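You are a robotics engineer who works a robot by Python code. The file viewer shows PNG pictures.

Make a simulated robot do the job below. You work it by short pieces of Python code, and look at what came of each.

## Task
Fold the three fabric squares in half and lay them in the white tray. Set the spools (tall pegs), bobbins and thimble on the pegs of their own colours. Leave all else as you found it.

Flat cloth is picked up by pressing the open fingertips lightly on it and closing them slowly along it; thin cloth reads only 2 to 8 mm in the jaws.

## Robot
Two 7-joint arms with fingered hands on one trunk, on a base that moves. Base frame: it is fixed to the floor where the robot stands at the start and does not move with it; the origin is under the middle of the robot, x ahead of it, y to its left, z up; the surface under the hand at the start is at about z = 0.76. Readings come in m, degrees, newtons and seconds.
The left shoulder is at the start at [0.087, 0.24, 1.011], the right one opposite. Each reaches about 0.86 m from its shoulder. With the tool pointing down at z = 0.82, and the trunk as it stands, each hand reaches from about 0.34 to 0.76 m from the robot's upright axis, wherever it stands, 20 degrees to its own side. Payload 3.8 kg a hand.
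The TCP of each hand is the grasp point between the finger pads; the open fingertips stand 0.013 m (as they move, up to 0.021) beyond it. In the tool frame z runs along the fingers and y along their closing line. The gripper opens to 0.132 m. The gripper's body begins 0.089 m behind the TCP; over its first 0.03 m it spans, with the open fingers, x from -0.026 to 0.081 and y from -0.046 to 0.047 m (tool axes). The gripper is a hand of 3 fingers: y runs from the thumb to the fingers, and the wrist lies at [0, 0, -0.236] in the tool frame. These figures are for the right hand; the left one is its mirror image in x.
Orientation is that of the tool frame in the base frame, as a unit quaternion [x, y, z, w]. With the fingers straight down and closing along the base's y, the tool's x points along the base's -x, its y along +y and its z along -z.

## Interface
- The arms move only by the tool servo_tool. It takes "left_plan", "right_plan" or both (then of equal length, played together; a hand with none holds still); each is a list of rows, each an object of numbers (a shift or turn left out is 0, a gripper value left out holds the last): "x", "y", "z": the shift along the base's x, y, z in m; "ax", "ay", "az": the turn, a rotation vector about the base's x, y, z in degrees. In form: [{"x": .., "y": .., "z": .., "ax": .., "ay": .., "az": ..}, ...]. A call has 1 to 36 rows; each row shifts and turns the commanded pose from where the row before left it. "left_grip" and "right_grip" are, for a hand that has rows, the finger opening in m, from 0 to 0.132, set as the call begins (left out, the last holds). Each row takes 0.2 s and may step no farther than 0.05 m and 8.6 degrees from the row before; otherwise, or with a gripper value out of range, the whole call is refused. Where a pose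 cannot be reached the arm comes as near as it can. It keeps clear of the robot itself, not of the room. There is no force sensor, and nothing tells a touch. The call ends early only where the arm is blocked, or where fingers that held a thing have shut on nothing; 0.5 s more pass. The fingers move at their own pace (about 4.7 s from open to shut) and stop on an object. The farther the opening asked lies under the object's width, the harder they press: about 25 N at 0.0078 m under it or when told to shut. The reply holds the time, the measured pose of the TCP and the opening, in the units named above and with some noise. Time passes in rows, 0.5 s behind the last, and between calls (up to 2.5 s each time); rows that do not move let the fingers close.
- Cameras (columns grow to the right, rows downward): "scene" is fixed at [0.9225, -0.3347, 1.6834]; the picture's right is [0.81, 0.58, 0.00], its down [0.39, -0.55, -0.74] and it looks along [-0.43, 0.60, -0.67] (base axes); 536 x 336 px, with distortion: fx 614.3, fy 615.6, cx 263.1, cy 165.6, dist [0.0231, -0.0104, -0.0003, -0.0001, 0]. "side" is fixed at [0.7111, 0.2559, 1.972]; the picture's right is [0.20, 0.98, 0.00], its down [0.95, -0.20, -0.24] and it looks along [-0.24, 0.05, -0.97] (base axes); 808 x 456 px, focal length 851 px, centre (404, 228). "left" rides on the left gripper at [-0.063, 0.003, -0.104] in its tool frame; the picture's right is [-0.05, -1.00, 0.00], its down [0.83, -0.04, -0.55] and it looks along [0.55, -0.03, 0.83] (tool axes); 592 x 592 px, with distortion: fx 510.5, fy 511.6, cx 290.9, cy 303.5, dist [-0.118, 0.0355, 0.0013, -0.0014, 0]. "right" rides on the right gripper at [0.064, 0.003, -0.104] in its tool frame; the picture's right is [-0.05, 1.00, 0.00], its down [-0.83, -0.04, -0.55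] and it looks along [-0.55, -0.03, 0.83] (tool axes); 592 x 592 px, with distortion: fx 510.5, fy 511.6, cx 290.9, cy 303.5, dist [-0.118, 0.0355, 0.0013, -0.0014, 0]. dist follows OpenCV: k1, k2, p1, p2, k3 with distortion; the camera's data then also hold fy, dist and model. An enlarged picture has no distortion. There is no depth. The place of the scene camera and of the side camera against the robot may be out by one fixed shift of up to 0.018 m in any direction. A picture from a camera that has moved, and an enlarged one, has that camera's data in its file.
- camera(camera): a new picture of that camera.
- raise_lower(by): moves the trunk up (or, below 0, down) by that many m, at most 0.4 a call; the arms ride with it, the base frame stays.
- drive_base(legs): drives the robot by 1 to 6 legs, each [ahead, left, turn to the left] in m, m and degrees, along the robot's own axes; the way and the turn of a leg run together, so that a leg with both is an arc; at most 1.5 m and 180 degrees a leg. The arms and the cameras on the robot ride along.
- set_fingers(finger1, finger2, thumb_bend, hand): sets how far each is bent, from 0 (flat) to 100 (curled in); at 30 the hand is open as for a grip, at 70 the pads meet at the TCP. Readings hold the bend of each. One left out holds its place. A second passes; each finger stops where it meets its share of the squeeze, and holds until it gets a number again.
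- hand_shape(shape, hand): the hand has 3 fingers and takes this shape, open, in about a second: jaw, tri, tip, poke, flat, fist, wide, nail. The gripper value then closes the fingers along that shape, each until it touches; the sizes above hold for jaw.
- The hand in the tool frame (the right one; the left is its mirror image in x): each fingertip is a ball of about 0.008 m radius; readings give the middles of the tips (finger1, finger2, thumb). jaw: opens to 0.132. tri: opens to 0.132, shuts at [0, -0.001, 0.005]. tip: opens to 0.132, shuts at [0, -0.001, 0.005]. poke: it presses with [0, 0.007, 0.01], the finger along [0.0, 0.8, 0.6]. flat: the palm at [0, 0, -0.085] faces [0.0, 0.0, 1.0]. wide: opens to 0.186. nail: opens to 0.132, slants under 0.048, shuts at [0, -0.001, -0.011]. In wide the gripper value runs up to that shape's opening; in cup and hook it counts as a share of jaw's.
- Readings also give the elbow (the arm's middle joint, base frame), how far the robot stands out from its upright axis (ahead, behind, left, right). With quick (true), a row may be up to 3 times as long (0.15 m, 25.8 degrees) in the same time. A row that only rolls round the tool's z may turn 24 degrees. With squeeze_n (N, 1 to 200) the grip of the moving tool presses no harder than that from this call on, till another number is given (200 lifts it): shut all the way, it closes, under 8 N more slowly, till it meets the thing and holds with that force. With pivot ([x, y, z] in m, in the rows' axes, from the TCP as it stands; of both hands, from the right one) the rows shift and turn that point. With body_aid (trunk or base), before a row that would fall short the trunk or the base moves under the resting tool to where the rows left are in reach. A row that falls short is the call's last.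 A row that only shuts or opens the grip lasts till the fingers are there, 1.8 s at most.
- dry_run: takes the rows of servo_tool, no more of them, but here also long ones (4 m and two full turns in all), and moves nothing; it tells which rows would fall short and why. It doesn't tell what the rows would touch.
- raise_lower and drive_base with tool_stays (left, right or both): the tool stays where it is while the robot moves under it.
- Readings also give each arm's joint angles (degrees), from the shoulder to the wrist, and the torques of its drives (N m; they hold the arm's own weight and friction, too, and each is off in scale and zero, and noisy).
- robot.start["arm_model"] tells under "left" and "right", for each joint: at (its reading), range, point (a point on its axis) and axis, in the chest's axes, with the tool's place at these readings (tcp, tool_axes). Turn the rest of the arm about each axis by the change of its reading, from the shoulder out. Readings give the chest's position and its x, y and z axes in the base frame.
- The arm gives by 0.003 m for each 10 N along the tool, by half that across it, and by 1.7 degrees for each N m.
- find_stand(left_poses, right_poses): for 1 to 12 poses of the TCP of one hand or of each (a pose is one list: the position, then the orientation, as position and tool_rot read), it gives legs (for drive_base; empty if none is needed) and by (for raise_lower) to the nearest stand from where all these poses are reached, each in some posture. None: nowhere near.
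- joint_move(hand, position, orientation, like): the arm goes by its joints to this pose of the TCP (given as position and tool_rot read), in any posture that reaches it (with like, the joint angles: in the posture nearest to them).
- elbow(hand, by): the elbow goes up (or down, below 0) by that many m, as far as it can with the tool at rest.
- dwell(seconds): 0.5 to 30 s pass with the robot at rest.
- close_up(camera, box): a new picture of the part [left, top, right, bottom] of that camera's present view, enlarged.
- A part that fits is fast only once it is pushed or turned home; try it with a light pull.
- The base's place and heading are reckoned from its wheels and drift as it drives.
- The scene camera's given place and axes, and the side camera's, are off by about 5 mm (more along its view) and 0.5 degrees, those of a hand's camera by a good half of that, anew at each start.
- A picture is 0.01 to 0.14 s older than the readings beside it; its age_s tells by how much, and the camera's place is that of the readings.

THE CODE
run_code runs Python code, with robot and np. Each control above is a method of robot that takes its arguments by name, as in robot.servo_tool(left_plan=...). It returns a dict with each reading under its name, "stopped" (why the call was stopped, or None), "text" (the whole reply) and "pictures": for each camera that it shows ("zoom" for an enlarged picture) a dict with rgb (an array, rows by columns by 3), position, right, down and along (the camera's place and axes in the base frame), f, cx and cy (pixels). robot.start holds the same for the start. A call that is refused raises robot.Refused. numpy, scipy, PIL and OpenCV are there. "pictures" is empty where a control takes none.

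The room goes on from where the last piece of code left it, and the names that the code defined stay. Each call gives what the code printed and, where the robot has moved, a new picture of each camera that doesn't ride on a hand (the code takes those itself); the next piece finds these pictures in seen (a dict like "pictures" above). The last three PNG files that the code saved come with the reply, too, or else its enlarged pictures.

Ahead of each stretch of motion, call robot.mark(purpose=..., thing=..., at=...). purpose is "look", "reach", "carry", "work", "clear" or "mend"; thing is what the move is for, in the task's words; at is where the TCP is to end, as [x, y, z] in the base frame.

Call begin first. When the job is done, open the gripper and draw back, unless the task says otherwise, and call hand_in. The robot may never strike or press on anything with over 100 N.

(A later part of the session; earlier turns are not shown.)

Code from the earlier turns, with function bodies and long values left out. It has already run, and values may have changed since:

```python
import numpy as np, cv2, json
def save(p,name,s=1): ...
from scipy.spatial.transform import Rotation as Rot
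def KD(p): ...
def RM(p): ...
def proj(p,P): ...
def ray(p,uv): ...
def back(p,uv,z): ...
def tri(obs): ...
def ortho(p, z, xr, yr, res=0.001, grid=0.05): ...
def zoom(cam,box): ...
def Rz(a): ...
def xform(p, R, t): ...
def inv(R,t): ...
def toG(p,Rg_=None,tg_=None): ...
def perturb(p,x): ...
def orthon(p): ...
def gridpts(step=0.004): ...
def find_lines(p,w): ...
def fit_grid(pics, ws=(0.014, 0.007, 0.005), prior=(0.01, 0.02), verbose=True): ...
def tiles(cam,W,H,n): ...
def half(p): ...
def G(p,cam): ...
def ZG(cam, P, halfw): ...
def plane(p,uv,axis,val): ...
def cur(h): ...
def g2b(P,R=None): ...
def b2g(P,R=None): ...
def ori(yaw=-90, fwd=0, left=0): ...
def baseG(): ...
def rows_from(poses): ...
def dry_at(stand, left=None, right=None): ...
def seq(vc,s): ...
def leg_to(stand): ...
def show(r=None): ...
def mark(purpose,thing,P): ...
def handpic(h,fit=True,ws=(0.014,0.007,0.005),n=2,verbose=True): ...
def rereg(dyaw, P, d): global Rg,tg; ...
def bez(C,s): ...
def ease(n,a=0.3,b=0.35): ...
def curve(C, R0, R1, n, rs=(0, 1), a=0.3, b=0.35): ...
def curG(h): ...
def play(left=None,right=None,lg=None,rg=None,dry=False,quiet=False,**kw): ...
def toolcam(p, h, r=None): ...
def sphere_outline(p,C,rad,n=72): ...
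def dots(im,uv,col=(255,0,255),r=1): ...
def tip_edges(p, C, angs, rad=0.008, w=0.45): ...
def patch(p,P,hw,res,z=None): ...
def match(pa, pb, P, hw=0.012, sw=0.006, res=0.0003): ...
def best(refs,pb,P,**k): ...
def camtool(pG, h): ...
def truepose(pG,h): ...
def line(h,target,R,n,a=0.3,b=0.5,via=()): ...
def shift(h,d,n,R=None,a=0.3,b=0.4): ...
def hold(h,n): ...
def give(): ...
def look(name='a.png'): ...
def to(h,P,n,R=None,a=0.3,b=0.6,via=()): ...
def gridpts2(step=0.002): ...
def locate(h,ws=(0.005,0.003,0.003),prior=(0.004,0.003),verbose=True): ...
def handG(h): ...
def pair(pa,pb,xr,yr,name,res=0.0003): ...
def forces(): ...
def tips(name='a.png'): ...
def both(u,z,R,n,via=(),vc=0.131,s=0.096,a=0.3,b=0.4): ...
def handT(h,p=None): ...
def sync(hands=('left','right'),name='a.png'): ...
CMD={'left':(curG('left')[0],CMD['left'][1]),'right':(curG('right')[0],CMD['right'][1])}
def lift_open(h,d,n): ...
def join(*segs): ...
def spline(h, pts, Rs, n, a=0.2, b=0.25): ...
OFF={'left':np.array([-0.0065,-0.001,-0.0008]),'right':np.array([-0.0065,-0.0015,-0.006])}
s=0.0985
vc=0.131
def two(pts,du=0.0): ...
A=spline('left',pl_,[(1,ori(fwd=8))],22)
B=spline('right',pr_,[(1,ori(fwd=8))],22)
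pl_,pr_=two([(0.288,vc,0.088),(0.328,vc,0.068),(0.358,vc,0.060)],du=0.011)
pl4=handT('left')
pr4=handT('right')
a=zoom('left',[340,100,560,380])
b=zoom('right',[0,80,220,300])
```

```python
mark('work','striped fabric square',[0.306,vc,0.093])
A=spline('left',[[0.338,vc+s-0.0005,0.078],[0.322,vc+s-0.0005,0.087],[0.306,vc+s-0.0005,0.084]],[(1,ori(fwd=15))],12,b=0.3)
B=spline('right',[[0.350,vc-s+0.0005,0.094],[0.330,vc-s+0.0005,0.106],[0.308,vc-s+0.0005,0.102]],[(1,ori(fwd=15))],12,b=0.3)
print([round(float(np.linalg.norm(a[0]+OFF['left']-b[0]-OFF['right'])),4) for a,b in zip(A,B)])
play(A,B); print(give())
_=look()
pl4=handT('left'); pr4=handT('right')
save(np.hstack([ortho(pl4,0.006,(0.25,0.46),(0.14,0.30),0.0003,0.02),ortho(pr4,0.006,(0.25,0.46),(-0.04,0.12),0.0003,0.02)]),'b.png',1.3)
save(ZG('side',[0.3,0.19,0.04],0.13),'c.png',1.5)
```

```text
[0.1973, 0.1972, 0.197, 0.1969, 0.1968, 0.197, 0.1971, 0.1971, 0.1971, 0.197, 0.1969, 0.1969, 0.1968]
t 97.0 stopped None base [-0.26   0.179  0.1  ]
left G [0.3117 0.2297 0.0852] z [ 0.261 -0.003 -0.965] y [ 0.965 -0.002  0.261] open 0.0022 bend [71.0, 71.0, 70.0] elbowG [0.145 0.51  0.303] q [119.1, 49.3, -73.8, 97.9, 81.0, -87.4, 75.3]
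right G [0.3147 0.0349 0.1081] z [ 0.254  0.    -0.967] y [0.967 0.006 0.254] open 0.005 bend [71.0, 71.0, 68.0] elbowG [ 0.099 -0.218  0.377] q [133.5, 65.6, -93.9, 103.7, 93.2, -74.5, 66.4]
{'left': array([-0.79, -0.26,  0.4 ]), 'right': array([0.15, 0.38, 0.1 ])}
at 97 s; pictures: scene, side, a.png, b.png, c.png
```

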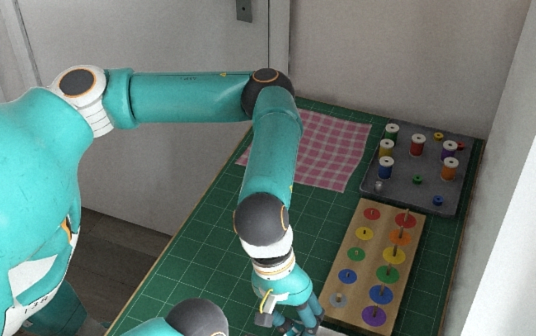

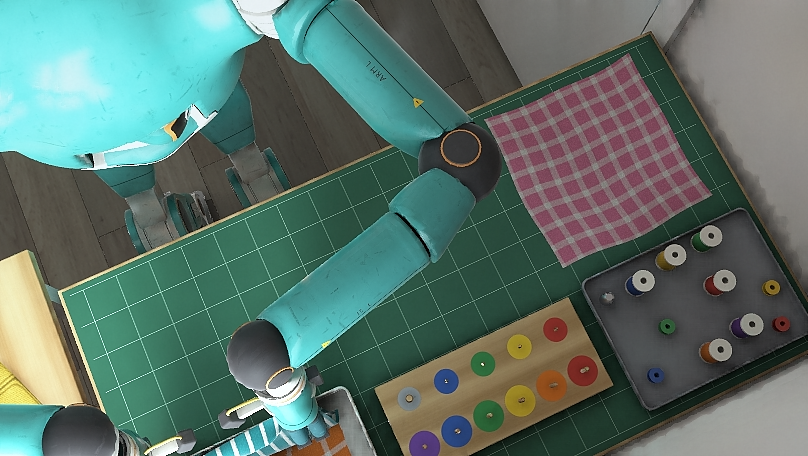

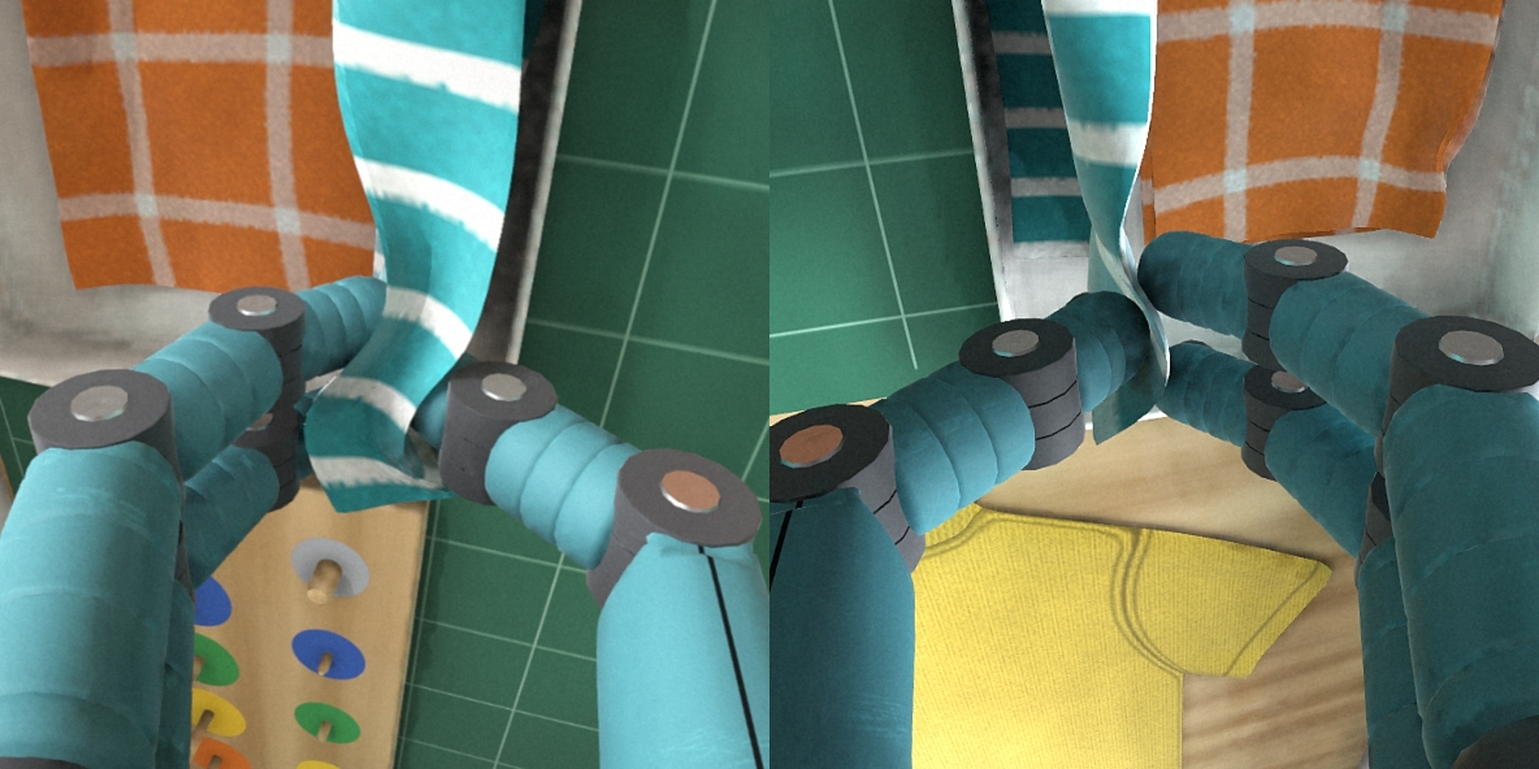

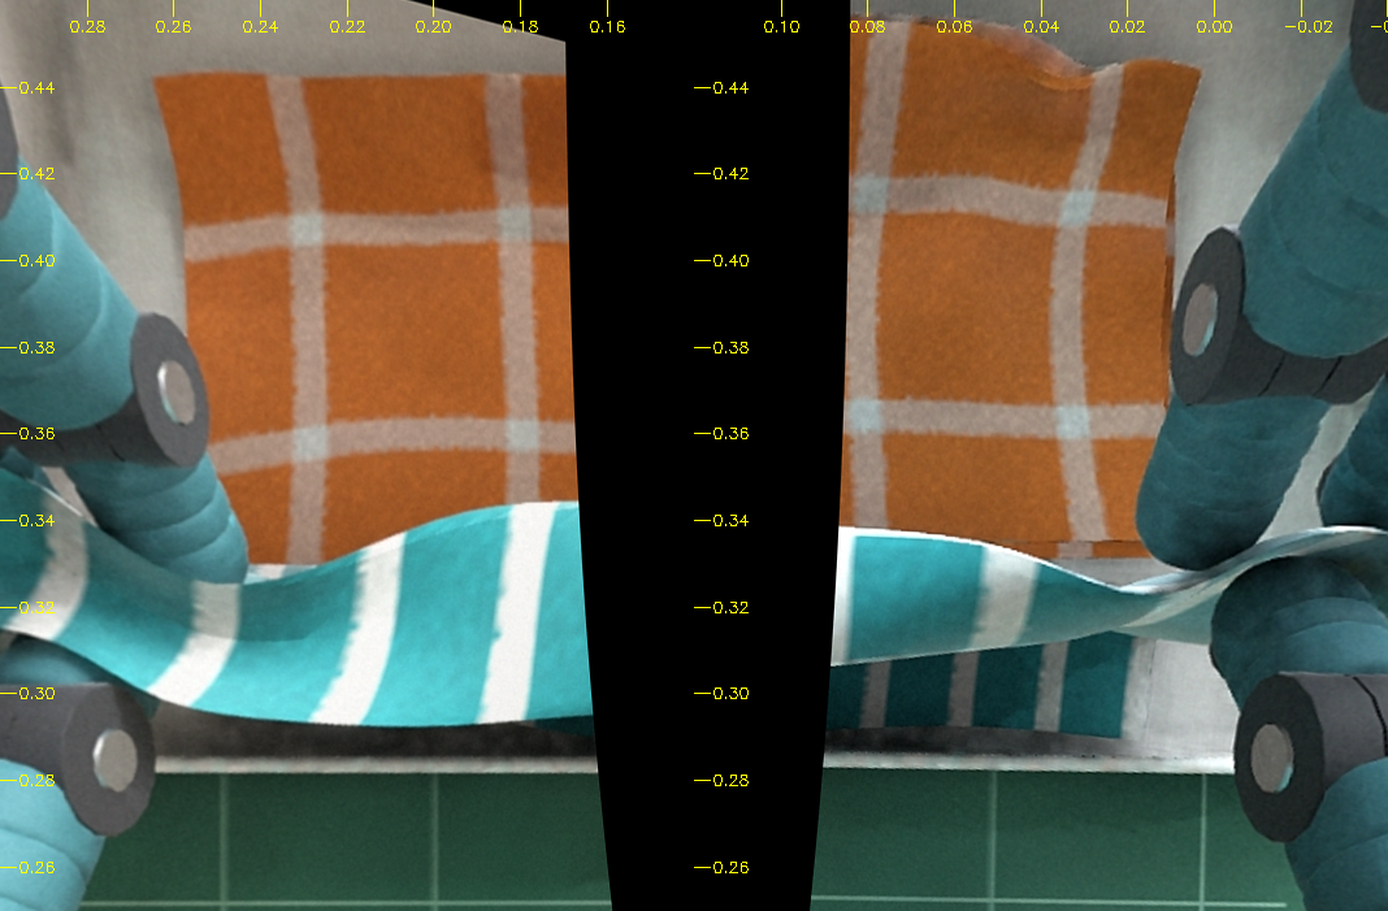

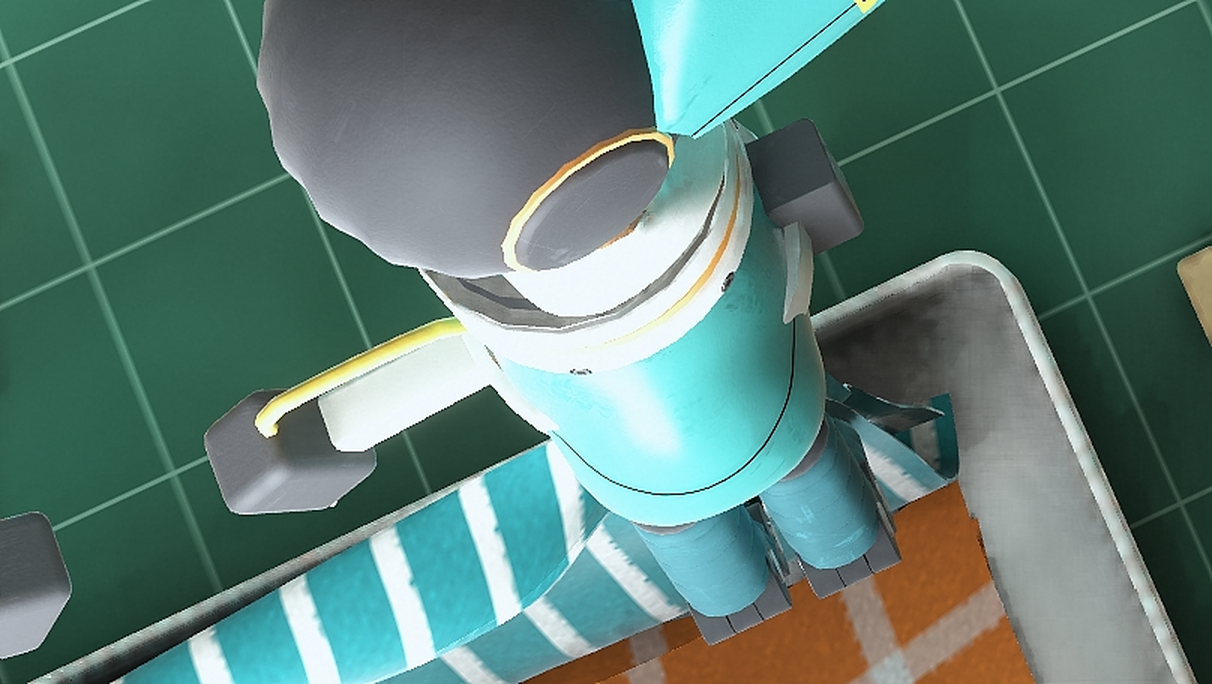

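```python
vl=vc+s-0.001; vr=vc-s+0.001
A=spline('left',[[0.302,vl,0.080],[0.304,vl,0.068],[0.317,vl,0.058],[0.332,vl,0.050]],[(1,ori(fwd=15))],13,b=0.3)
B=spline('right',[[0.295,vr,0.098],[0.297,vr,0.085],[0.315,vr,0.071],[0.336,vr,0.059]],[(1,ori(fwd=15))],13,b=0.3)
play(A,B); print(give())
_=look()
pl4=handT('left'); pr4=handT('right')
save(np.hstack([ortho(pl4,0.006,(0.25,0.46),(0.14,0.30),0.0003,0.02),ortho(pr4,0.006,(0.25,0.46),(-0.04,0.12),0.0003,0.02)]),'b.png',1.3)
save(ZG('side',[0.31,0.2,0.03],0.12),'c.png',1.5)
```

```text
t 100.3 stopped None base [-0.26   0.179  0.1  ]
left G [0.3372 0.2297 0.0511] z [ 0.261 -0.003 -0.965] y [ 0.965 -0.002  0.261] open 0.0022 bend [71.0, 71.0, 70.0] elbowG [0.149 0.501 0.283] q [116.2, 46.7, -75.1, 91.8, 77.9, -84.1, 71.4]
right G [0.343  0.0353 0.0648] z [ 0.26   0.002 -0.966] y [0.966 0.007 0.26 ] open 0.005 bend [71.0, 71.0, 68.0] elbowG [ 0.113 -0.206  0.355] q [129.2, 62.1, -96.0, 98.0, 90.0, -69.6, 64.4]
{'left': array([-1.34,  0.21,  0.3 ]), 'right': array([ 0.48,  0.32, -0.2 ])}
at 100 s; pictures: scene, side, a.png, b.png, c.png
```

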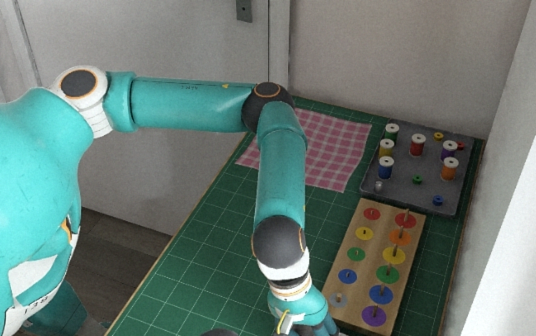

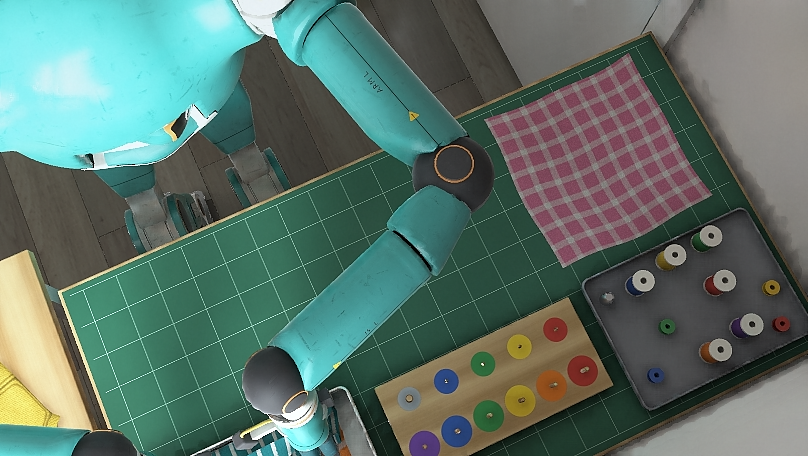

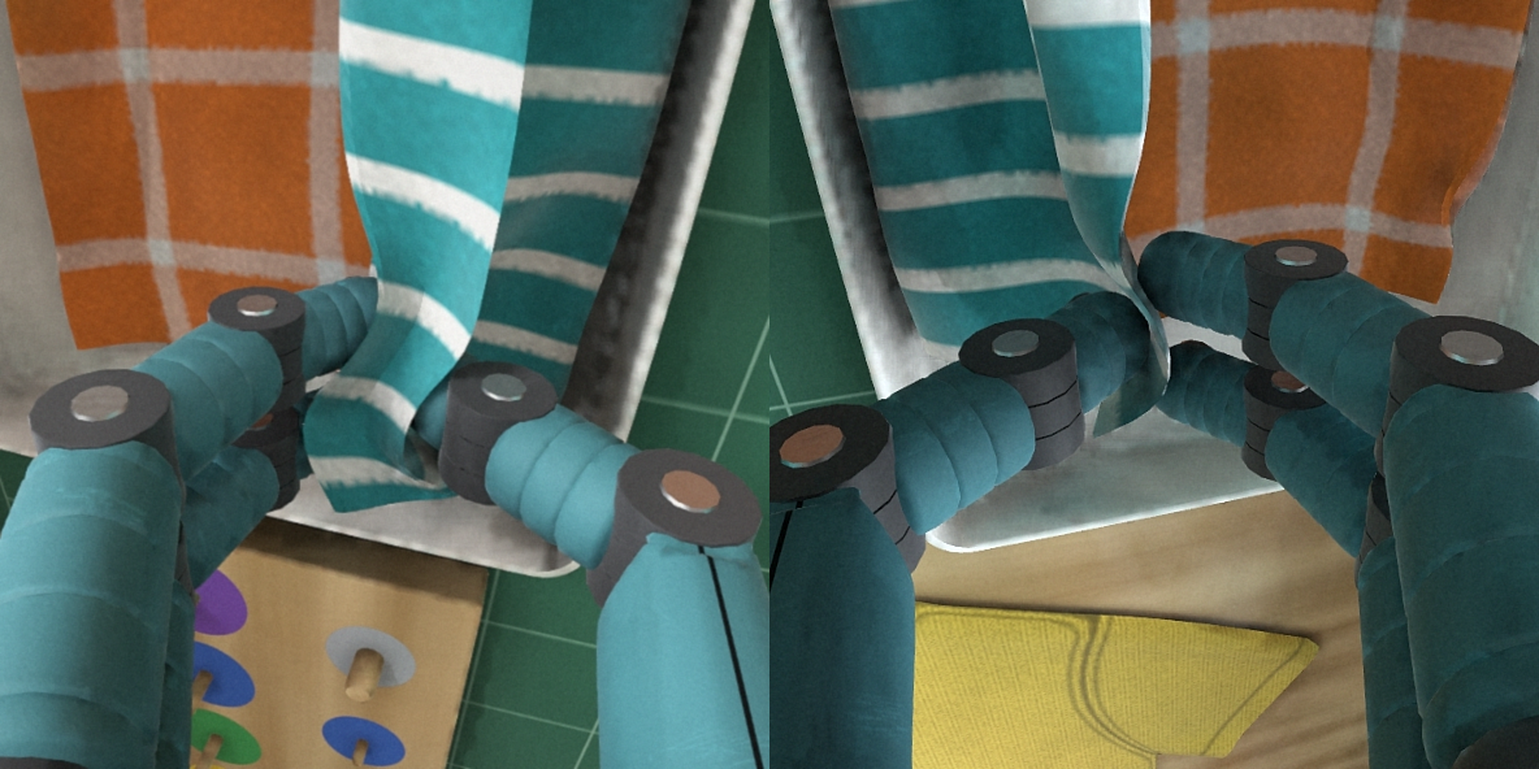

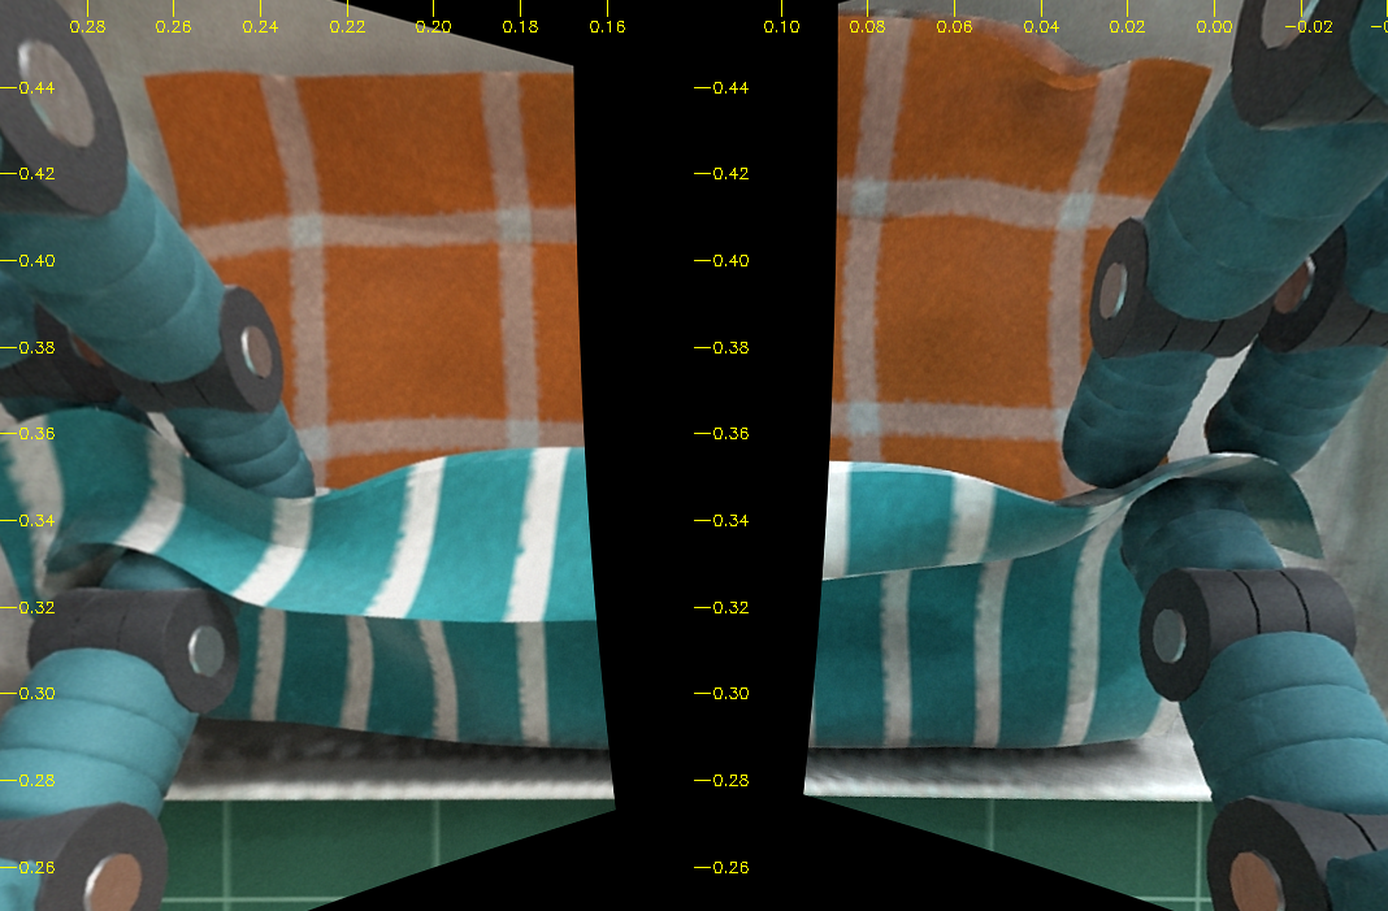

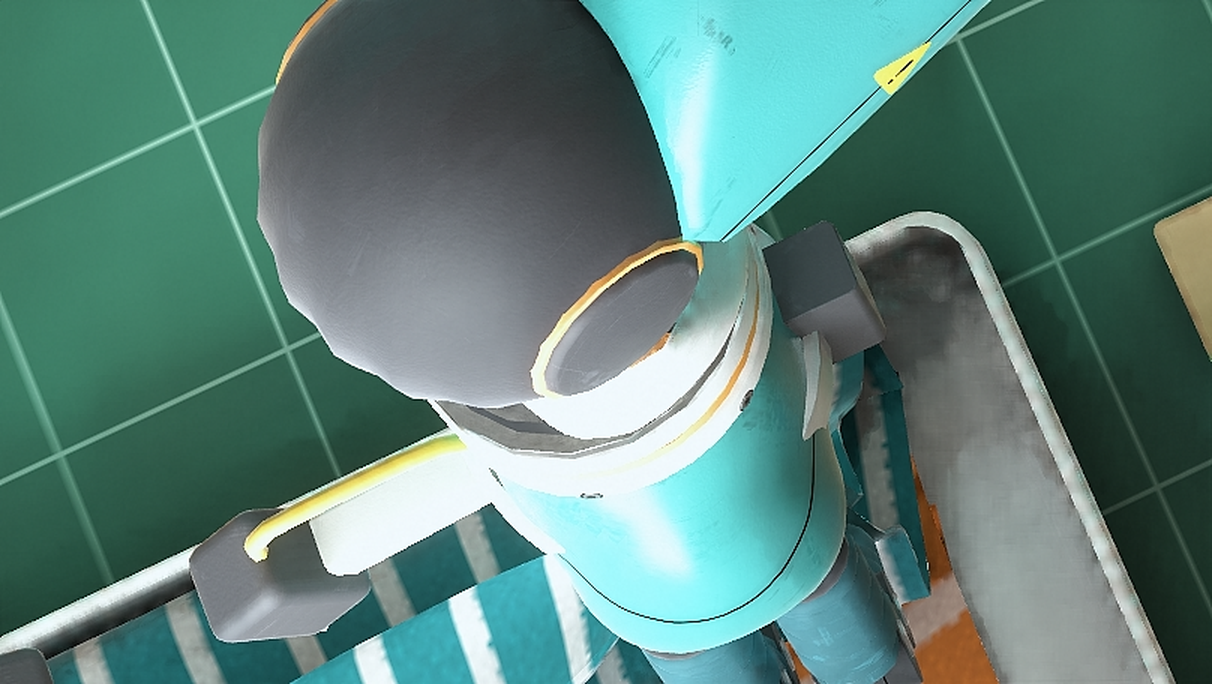

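```python
a=zoom('left',[350,60,570,320]); b=zoom('right',[20,90,220,310]); save(np.hstack([a['rgb'],b['rgb']]),'b.png',1.3)
save(ZG('side',[0.315,0.255,0.01],0.05),'c.png',1.5)
save(ZG('scene',[0.31,0.27,0.02],0.08),'a.png',2)
```

```text
at 100 s; pictures: b.png, c.png, a.png
```

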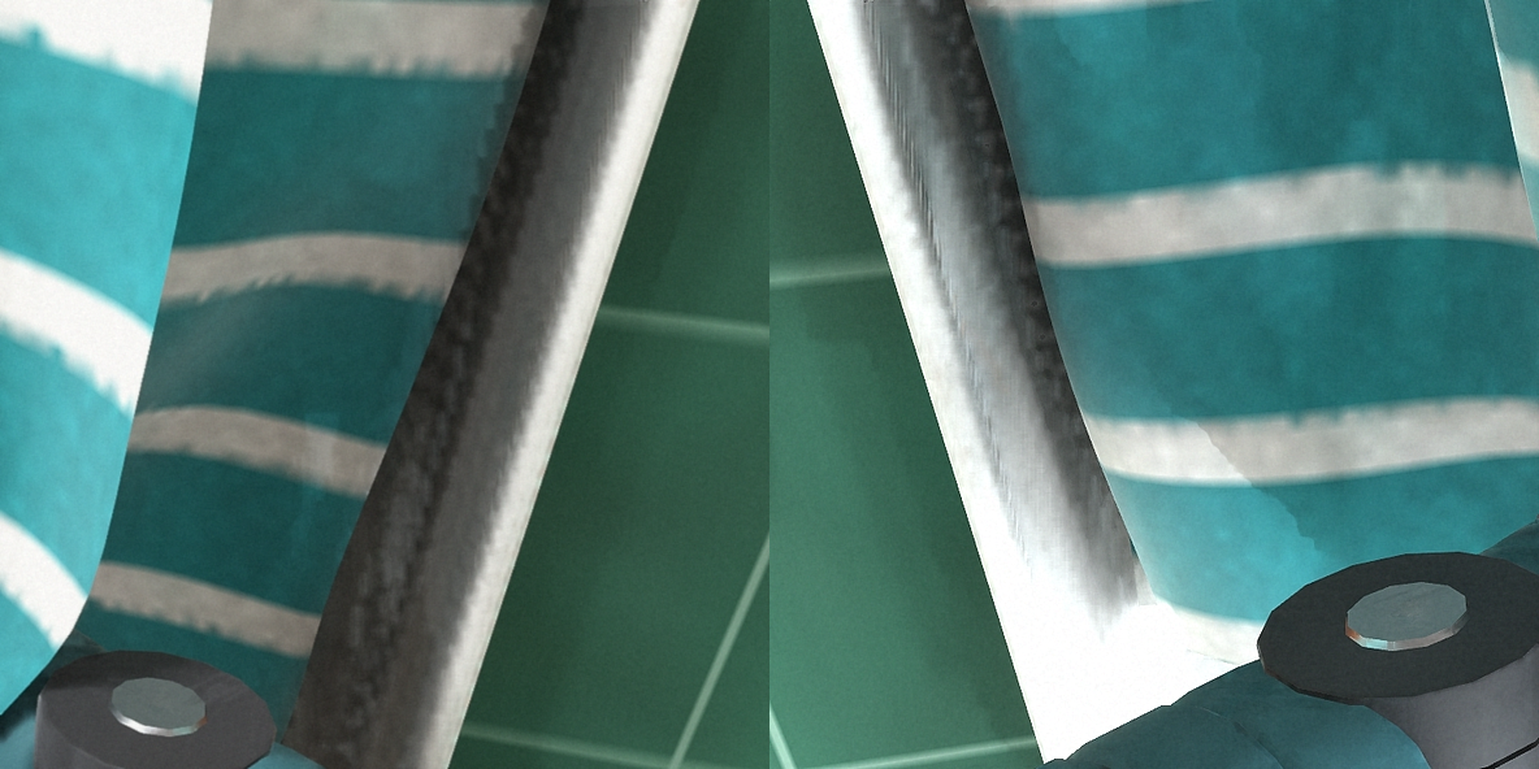

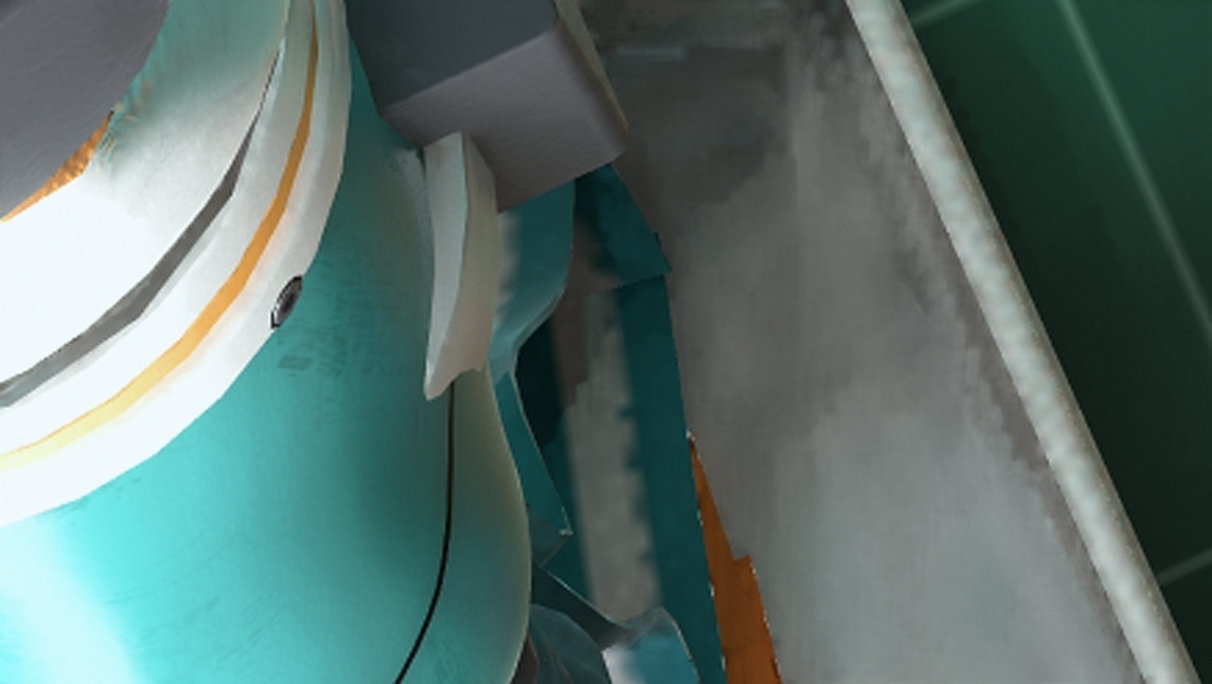

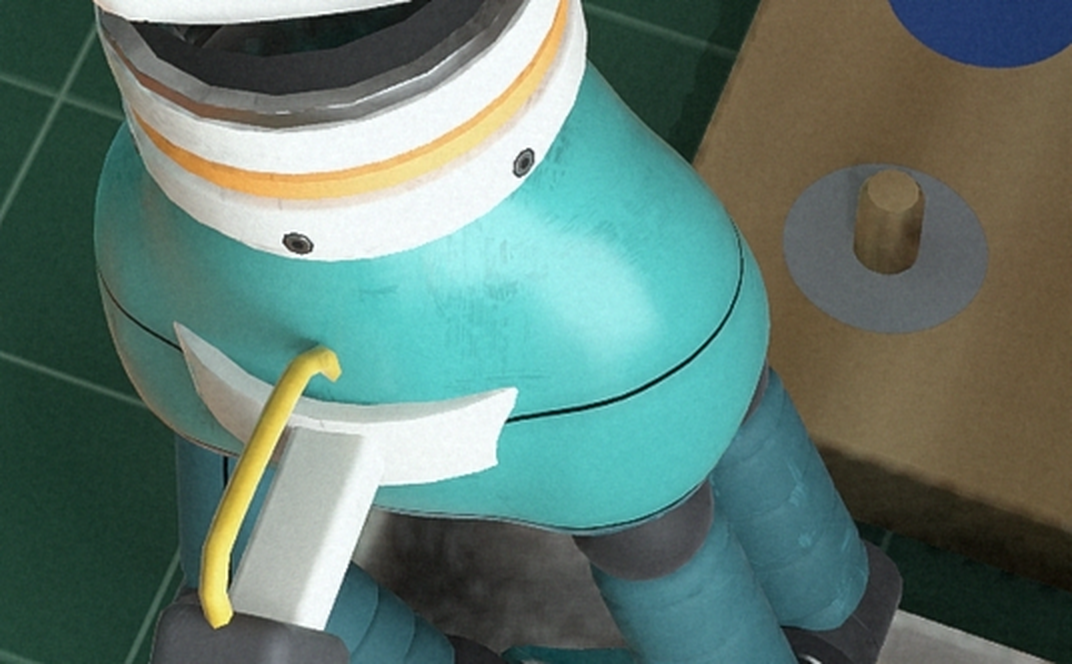

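```python
play(line('left',[0.357,vl,0.053],ori(fwd=15),7),line('right',[0.369,vr,0.059],ori(fwd=15),7)); print(give())
_=look()
def trayview():
    pl4=handT('left'); pr4=handT('right')
    save(np.hstack([ortho(pl4,0.006,(0.25,0.46),(0.14,0.30),0.0003,0.02),ortho(pr4,0.006,(0.25,0.46),(-0.04,0.12),0.0003,0.02)]),'b.png',1.3)
    save(ZG('side',[0.31,0.2,0.03],0.12),'c.png',1.5)
trayview()
```

```text
t 102.0 stopped None base [-0.26   0.179  0.1  ]
left G [0.3625 0.2293 0.0536] z [ 0.261 -0.003 -0.965] y [ 0.965 -0.002  0.261] open 0.0022 bend [71.0, 71.0, 70.0] elbowG [0.153 0.489 0.282] q [116.5, 44.6, -74.7, 84.9, 78.2, -83.7, 66.6]
right G [0.3759 0.0356 0.0649] z [ 0.258  0.001 -0.966] y [0.966 0.006 0.258] open 0.005 bend [71.0, 71.0, 68.0] elbowG [ 0.124 -0.19   0.346] q [127.9, 58.6, -94.9, 88.9, 91.4, -70.0, 58.5]
{'left': array([-0.99, -0.2 , -0.2 ]), 'right': array([ 0.39,  0.62, -0.1 ])}
at 102 s; pictures: scene, side, a.png, b.png, c.png
```

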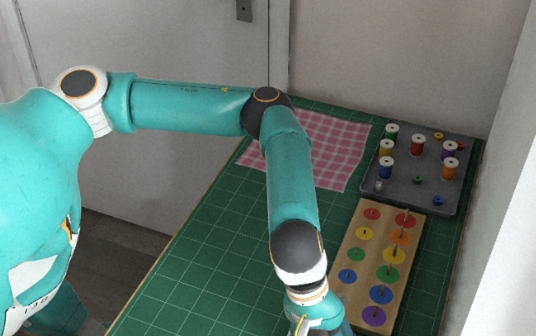

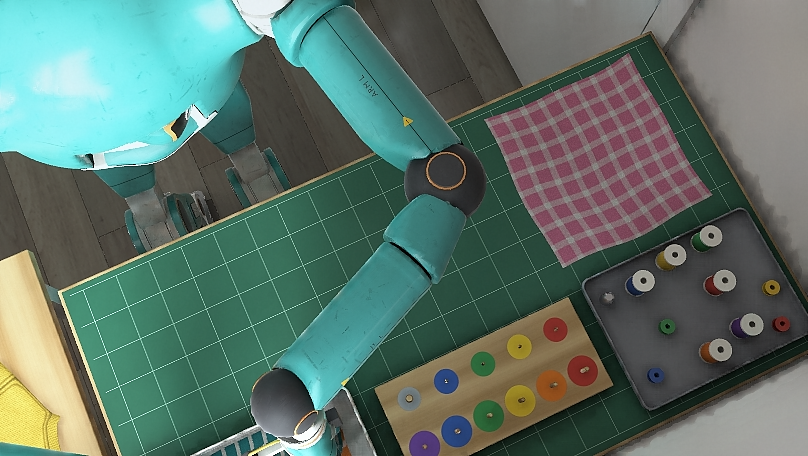

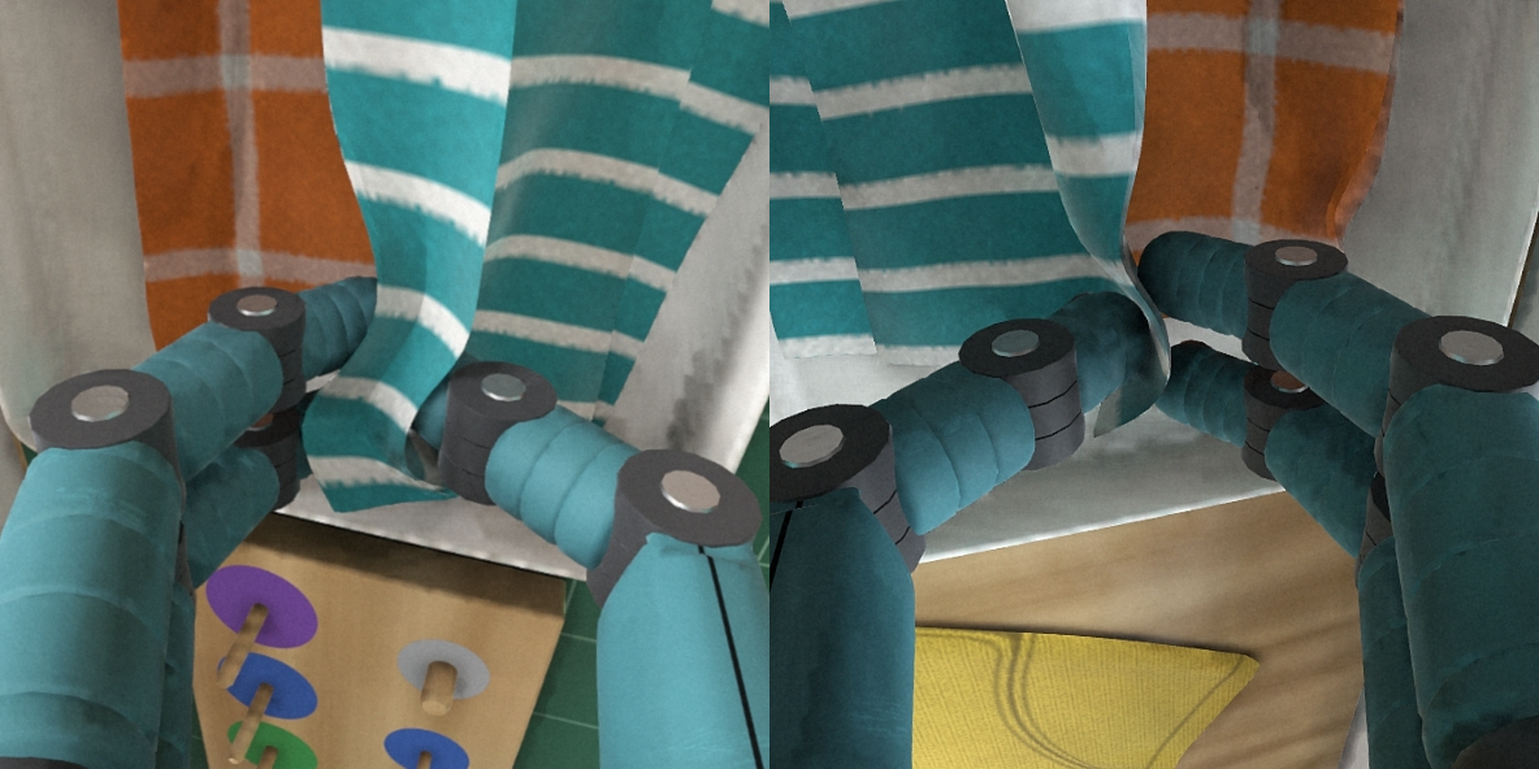

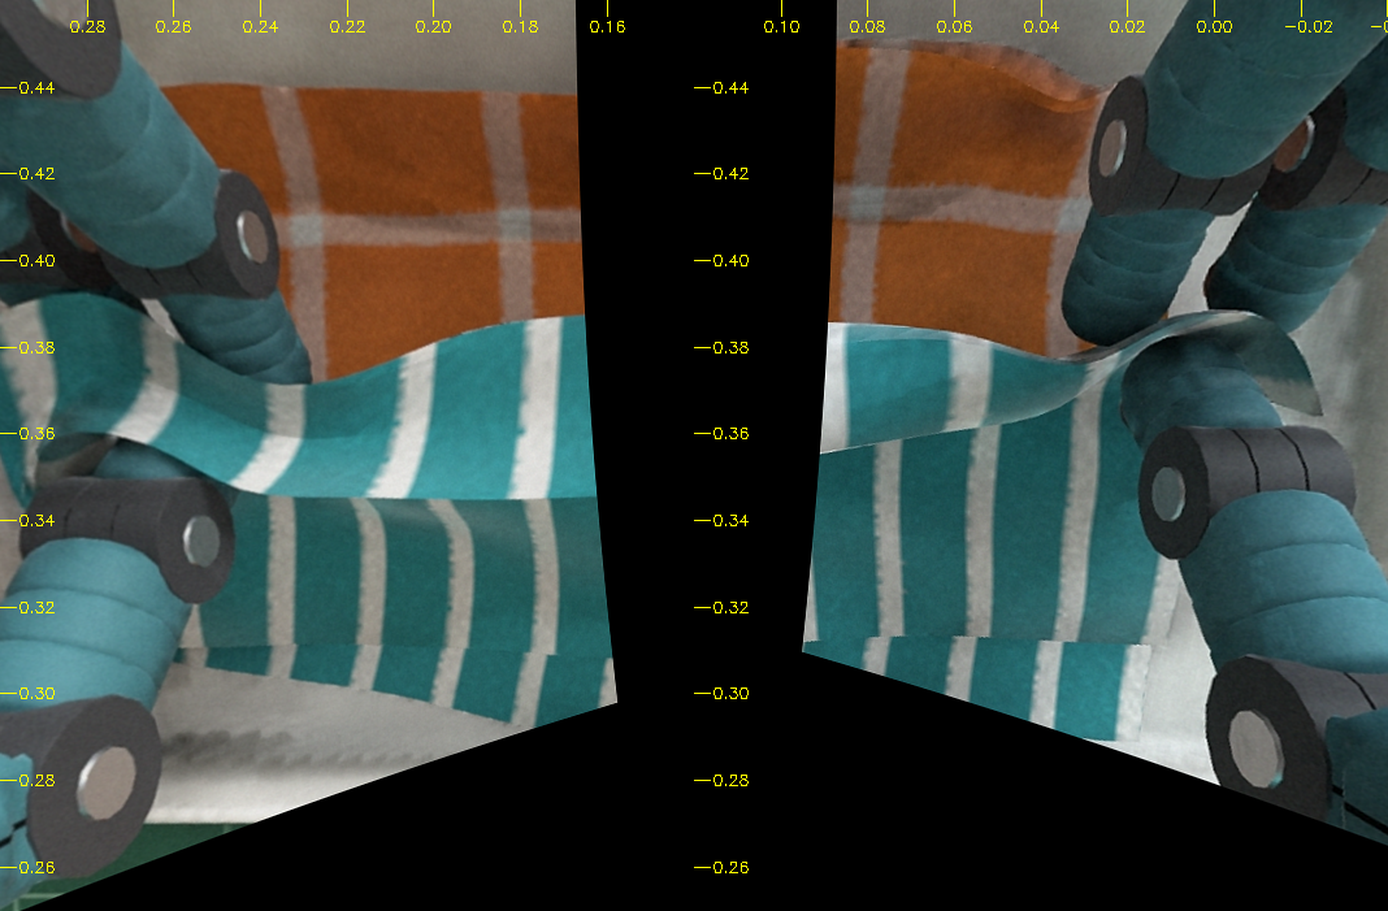

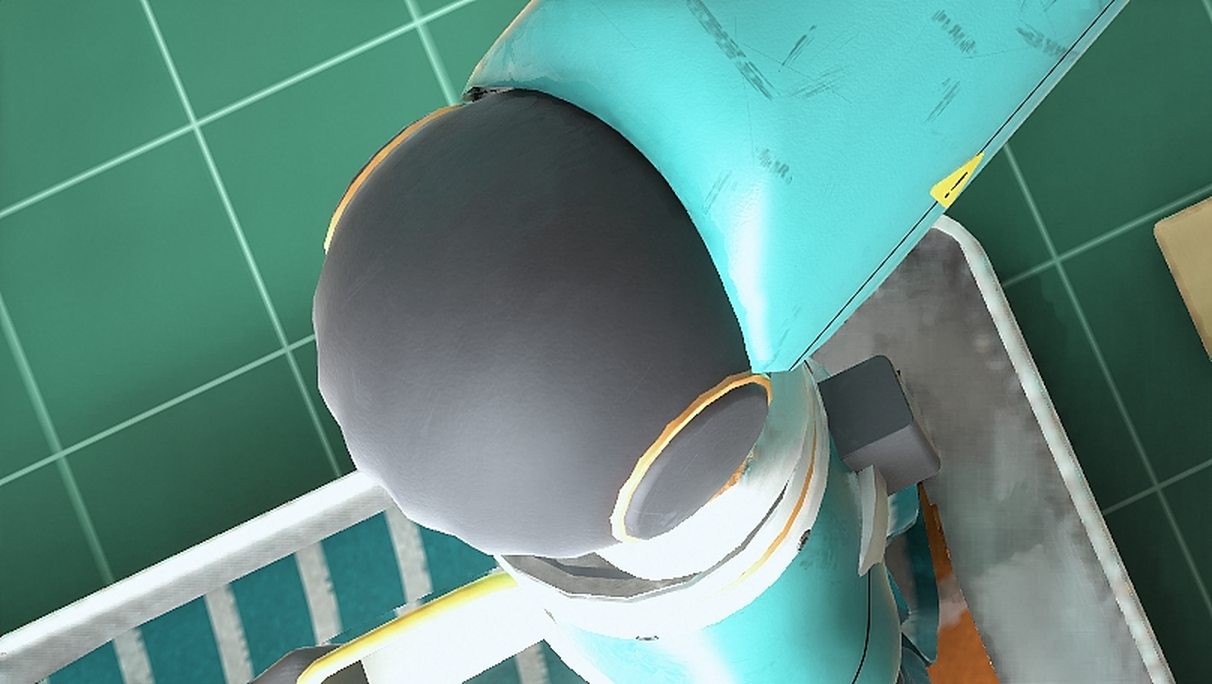

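```python
mark('carry','striped fabric square',[0.366,vc,0.031])
play(line('left',[0.364,vl,0.031],ori(fwd=15),6),line('right',[0.366,vr,0.031],ori(fwd=15),6),quiet=True); print(give())
trayview()
_=look()
```

```text
{'left': array([-0.62,  0.15,  0.4 ]), 'right': array([0.34, 0.3 , 0.  ])}
at 104 s; pictures: scene, side, b.png, c.png, a.png
```

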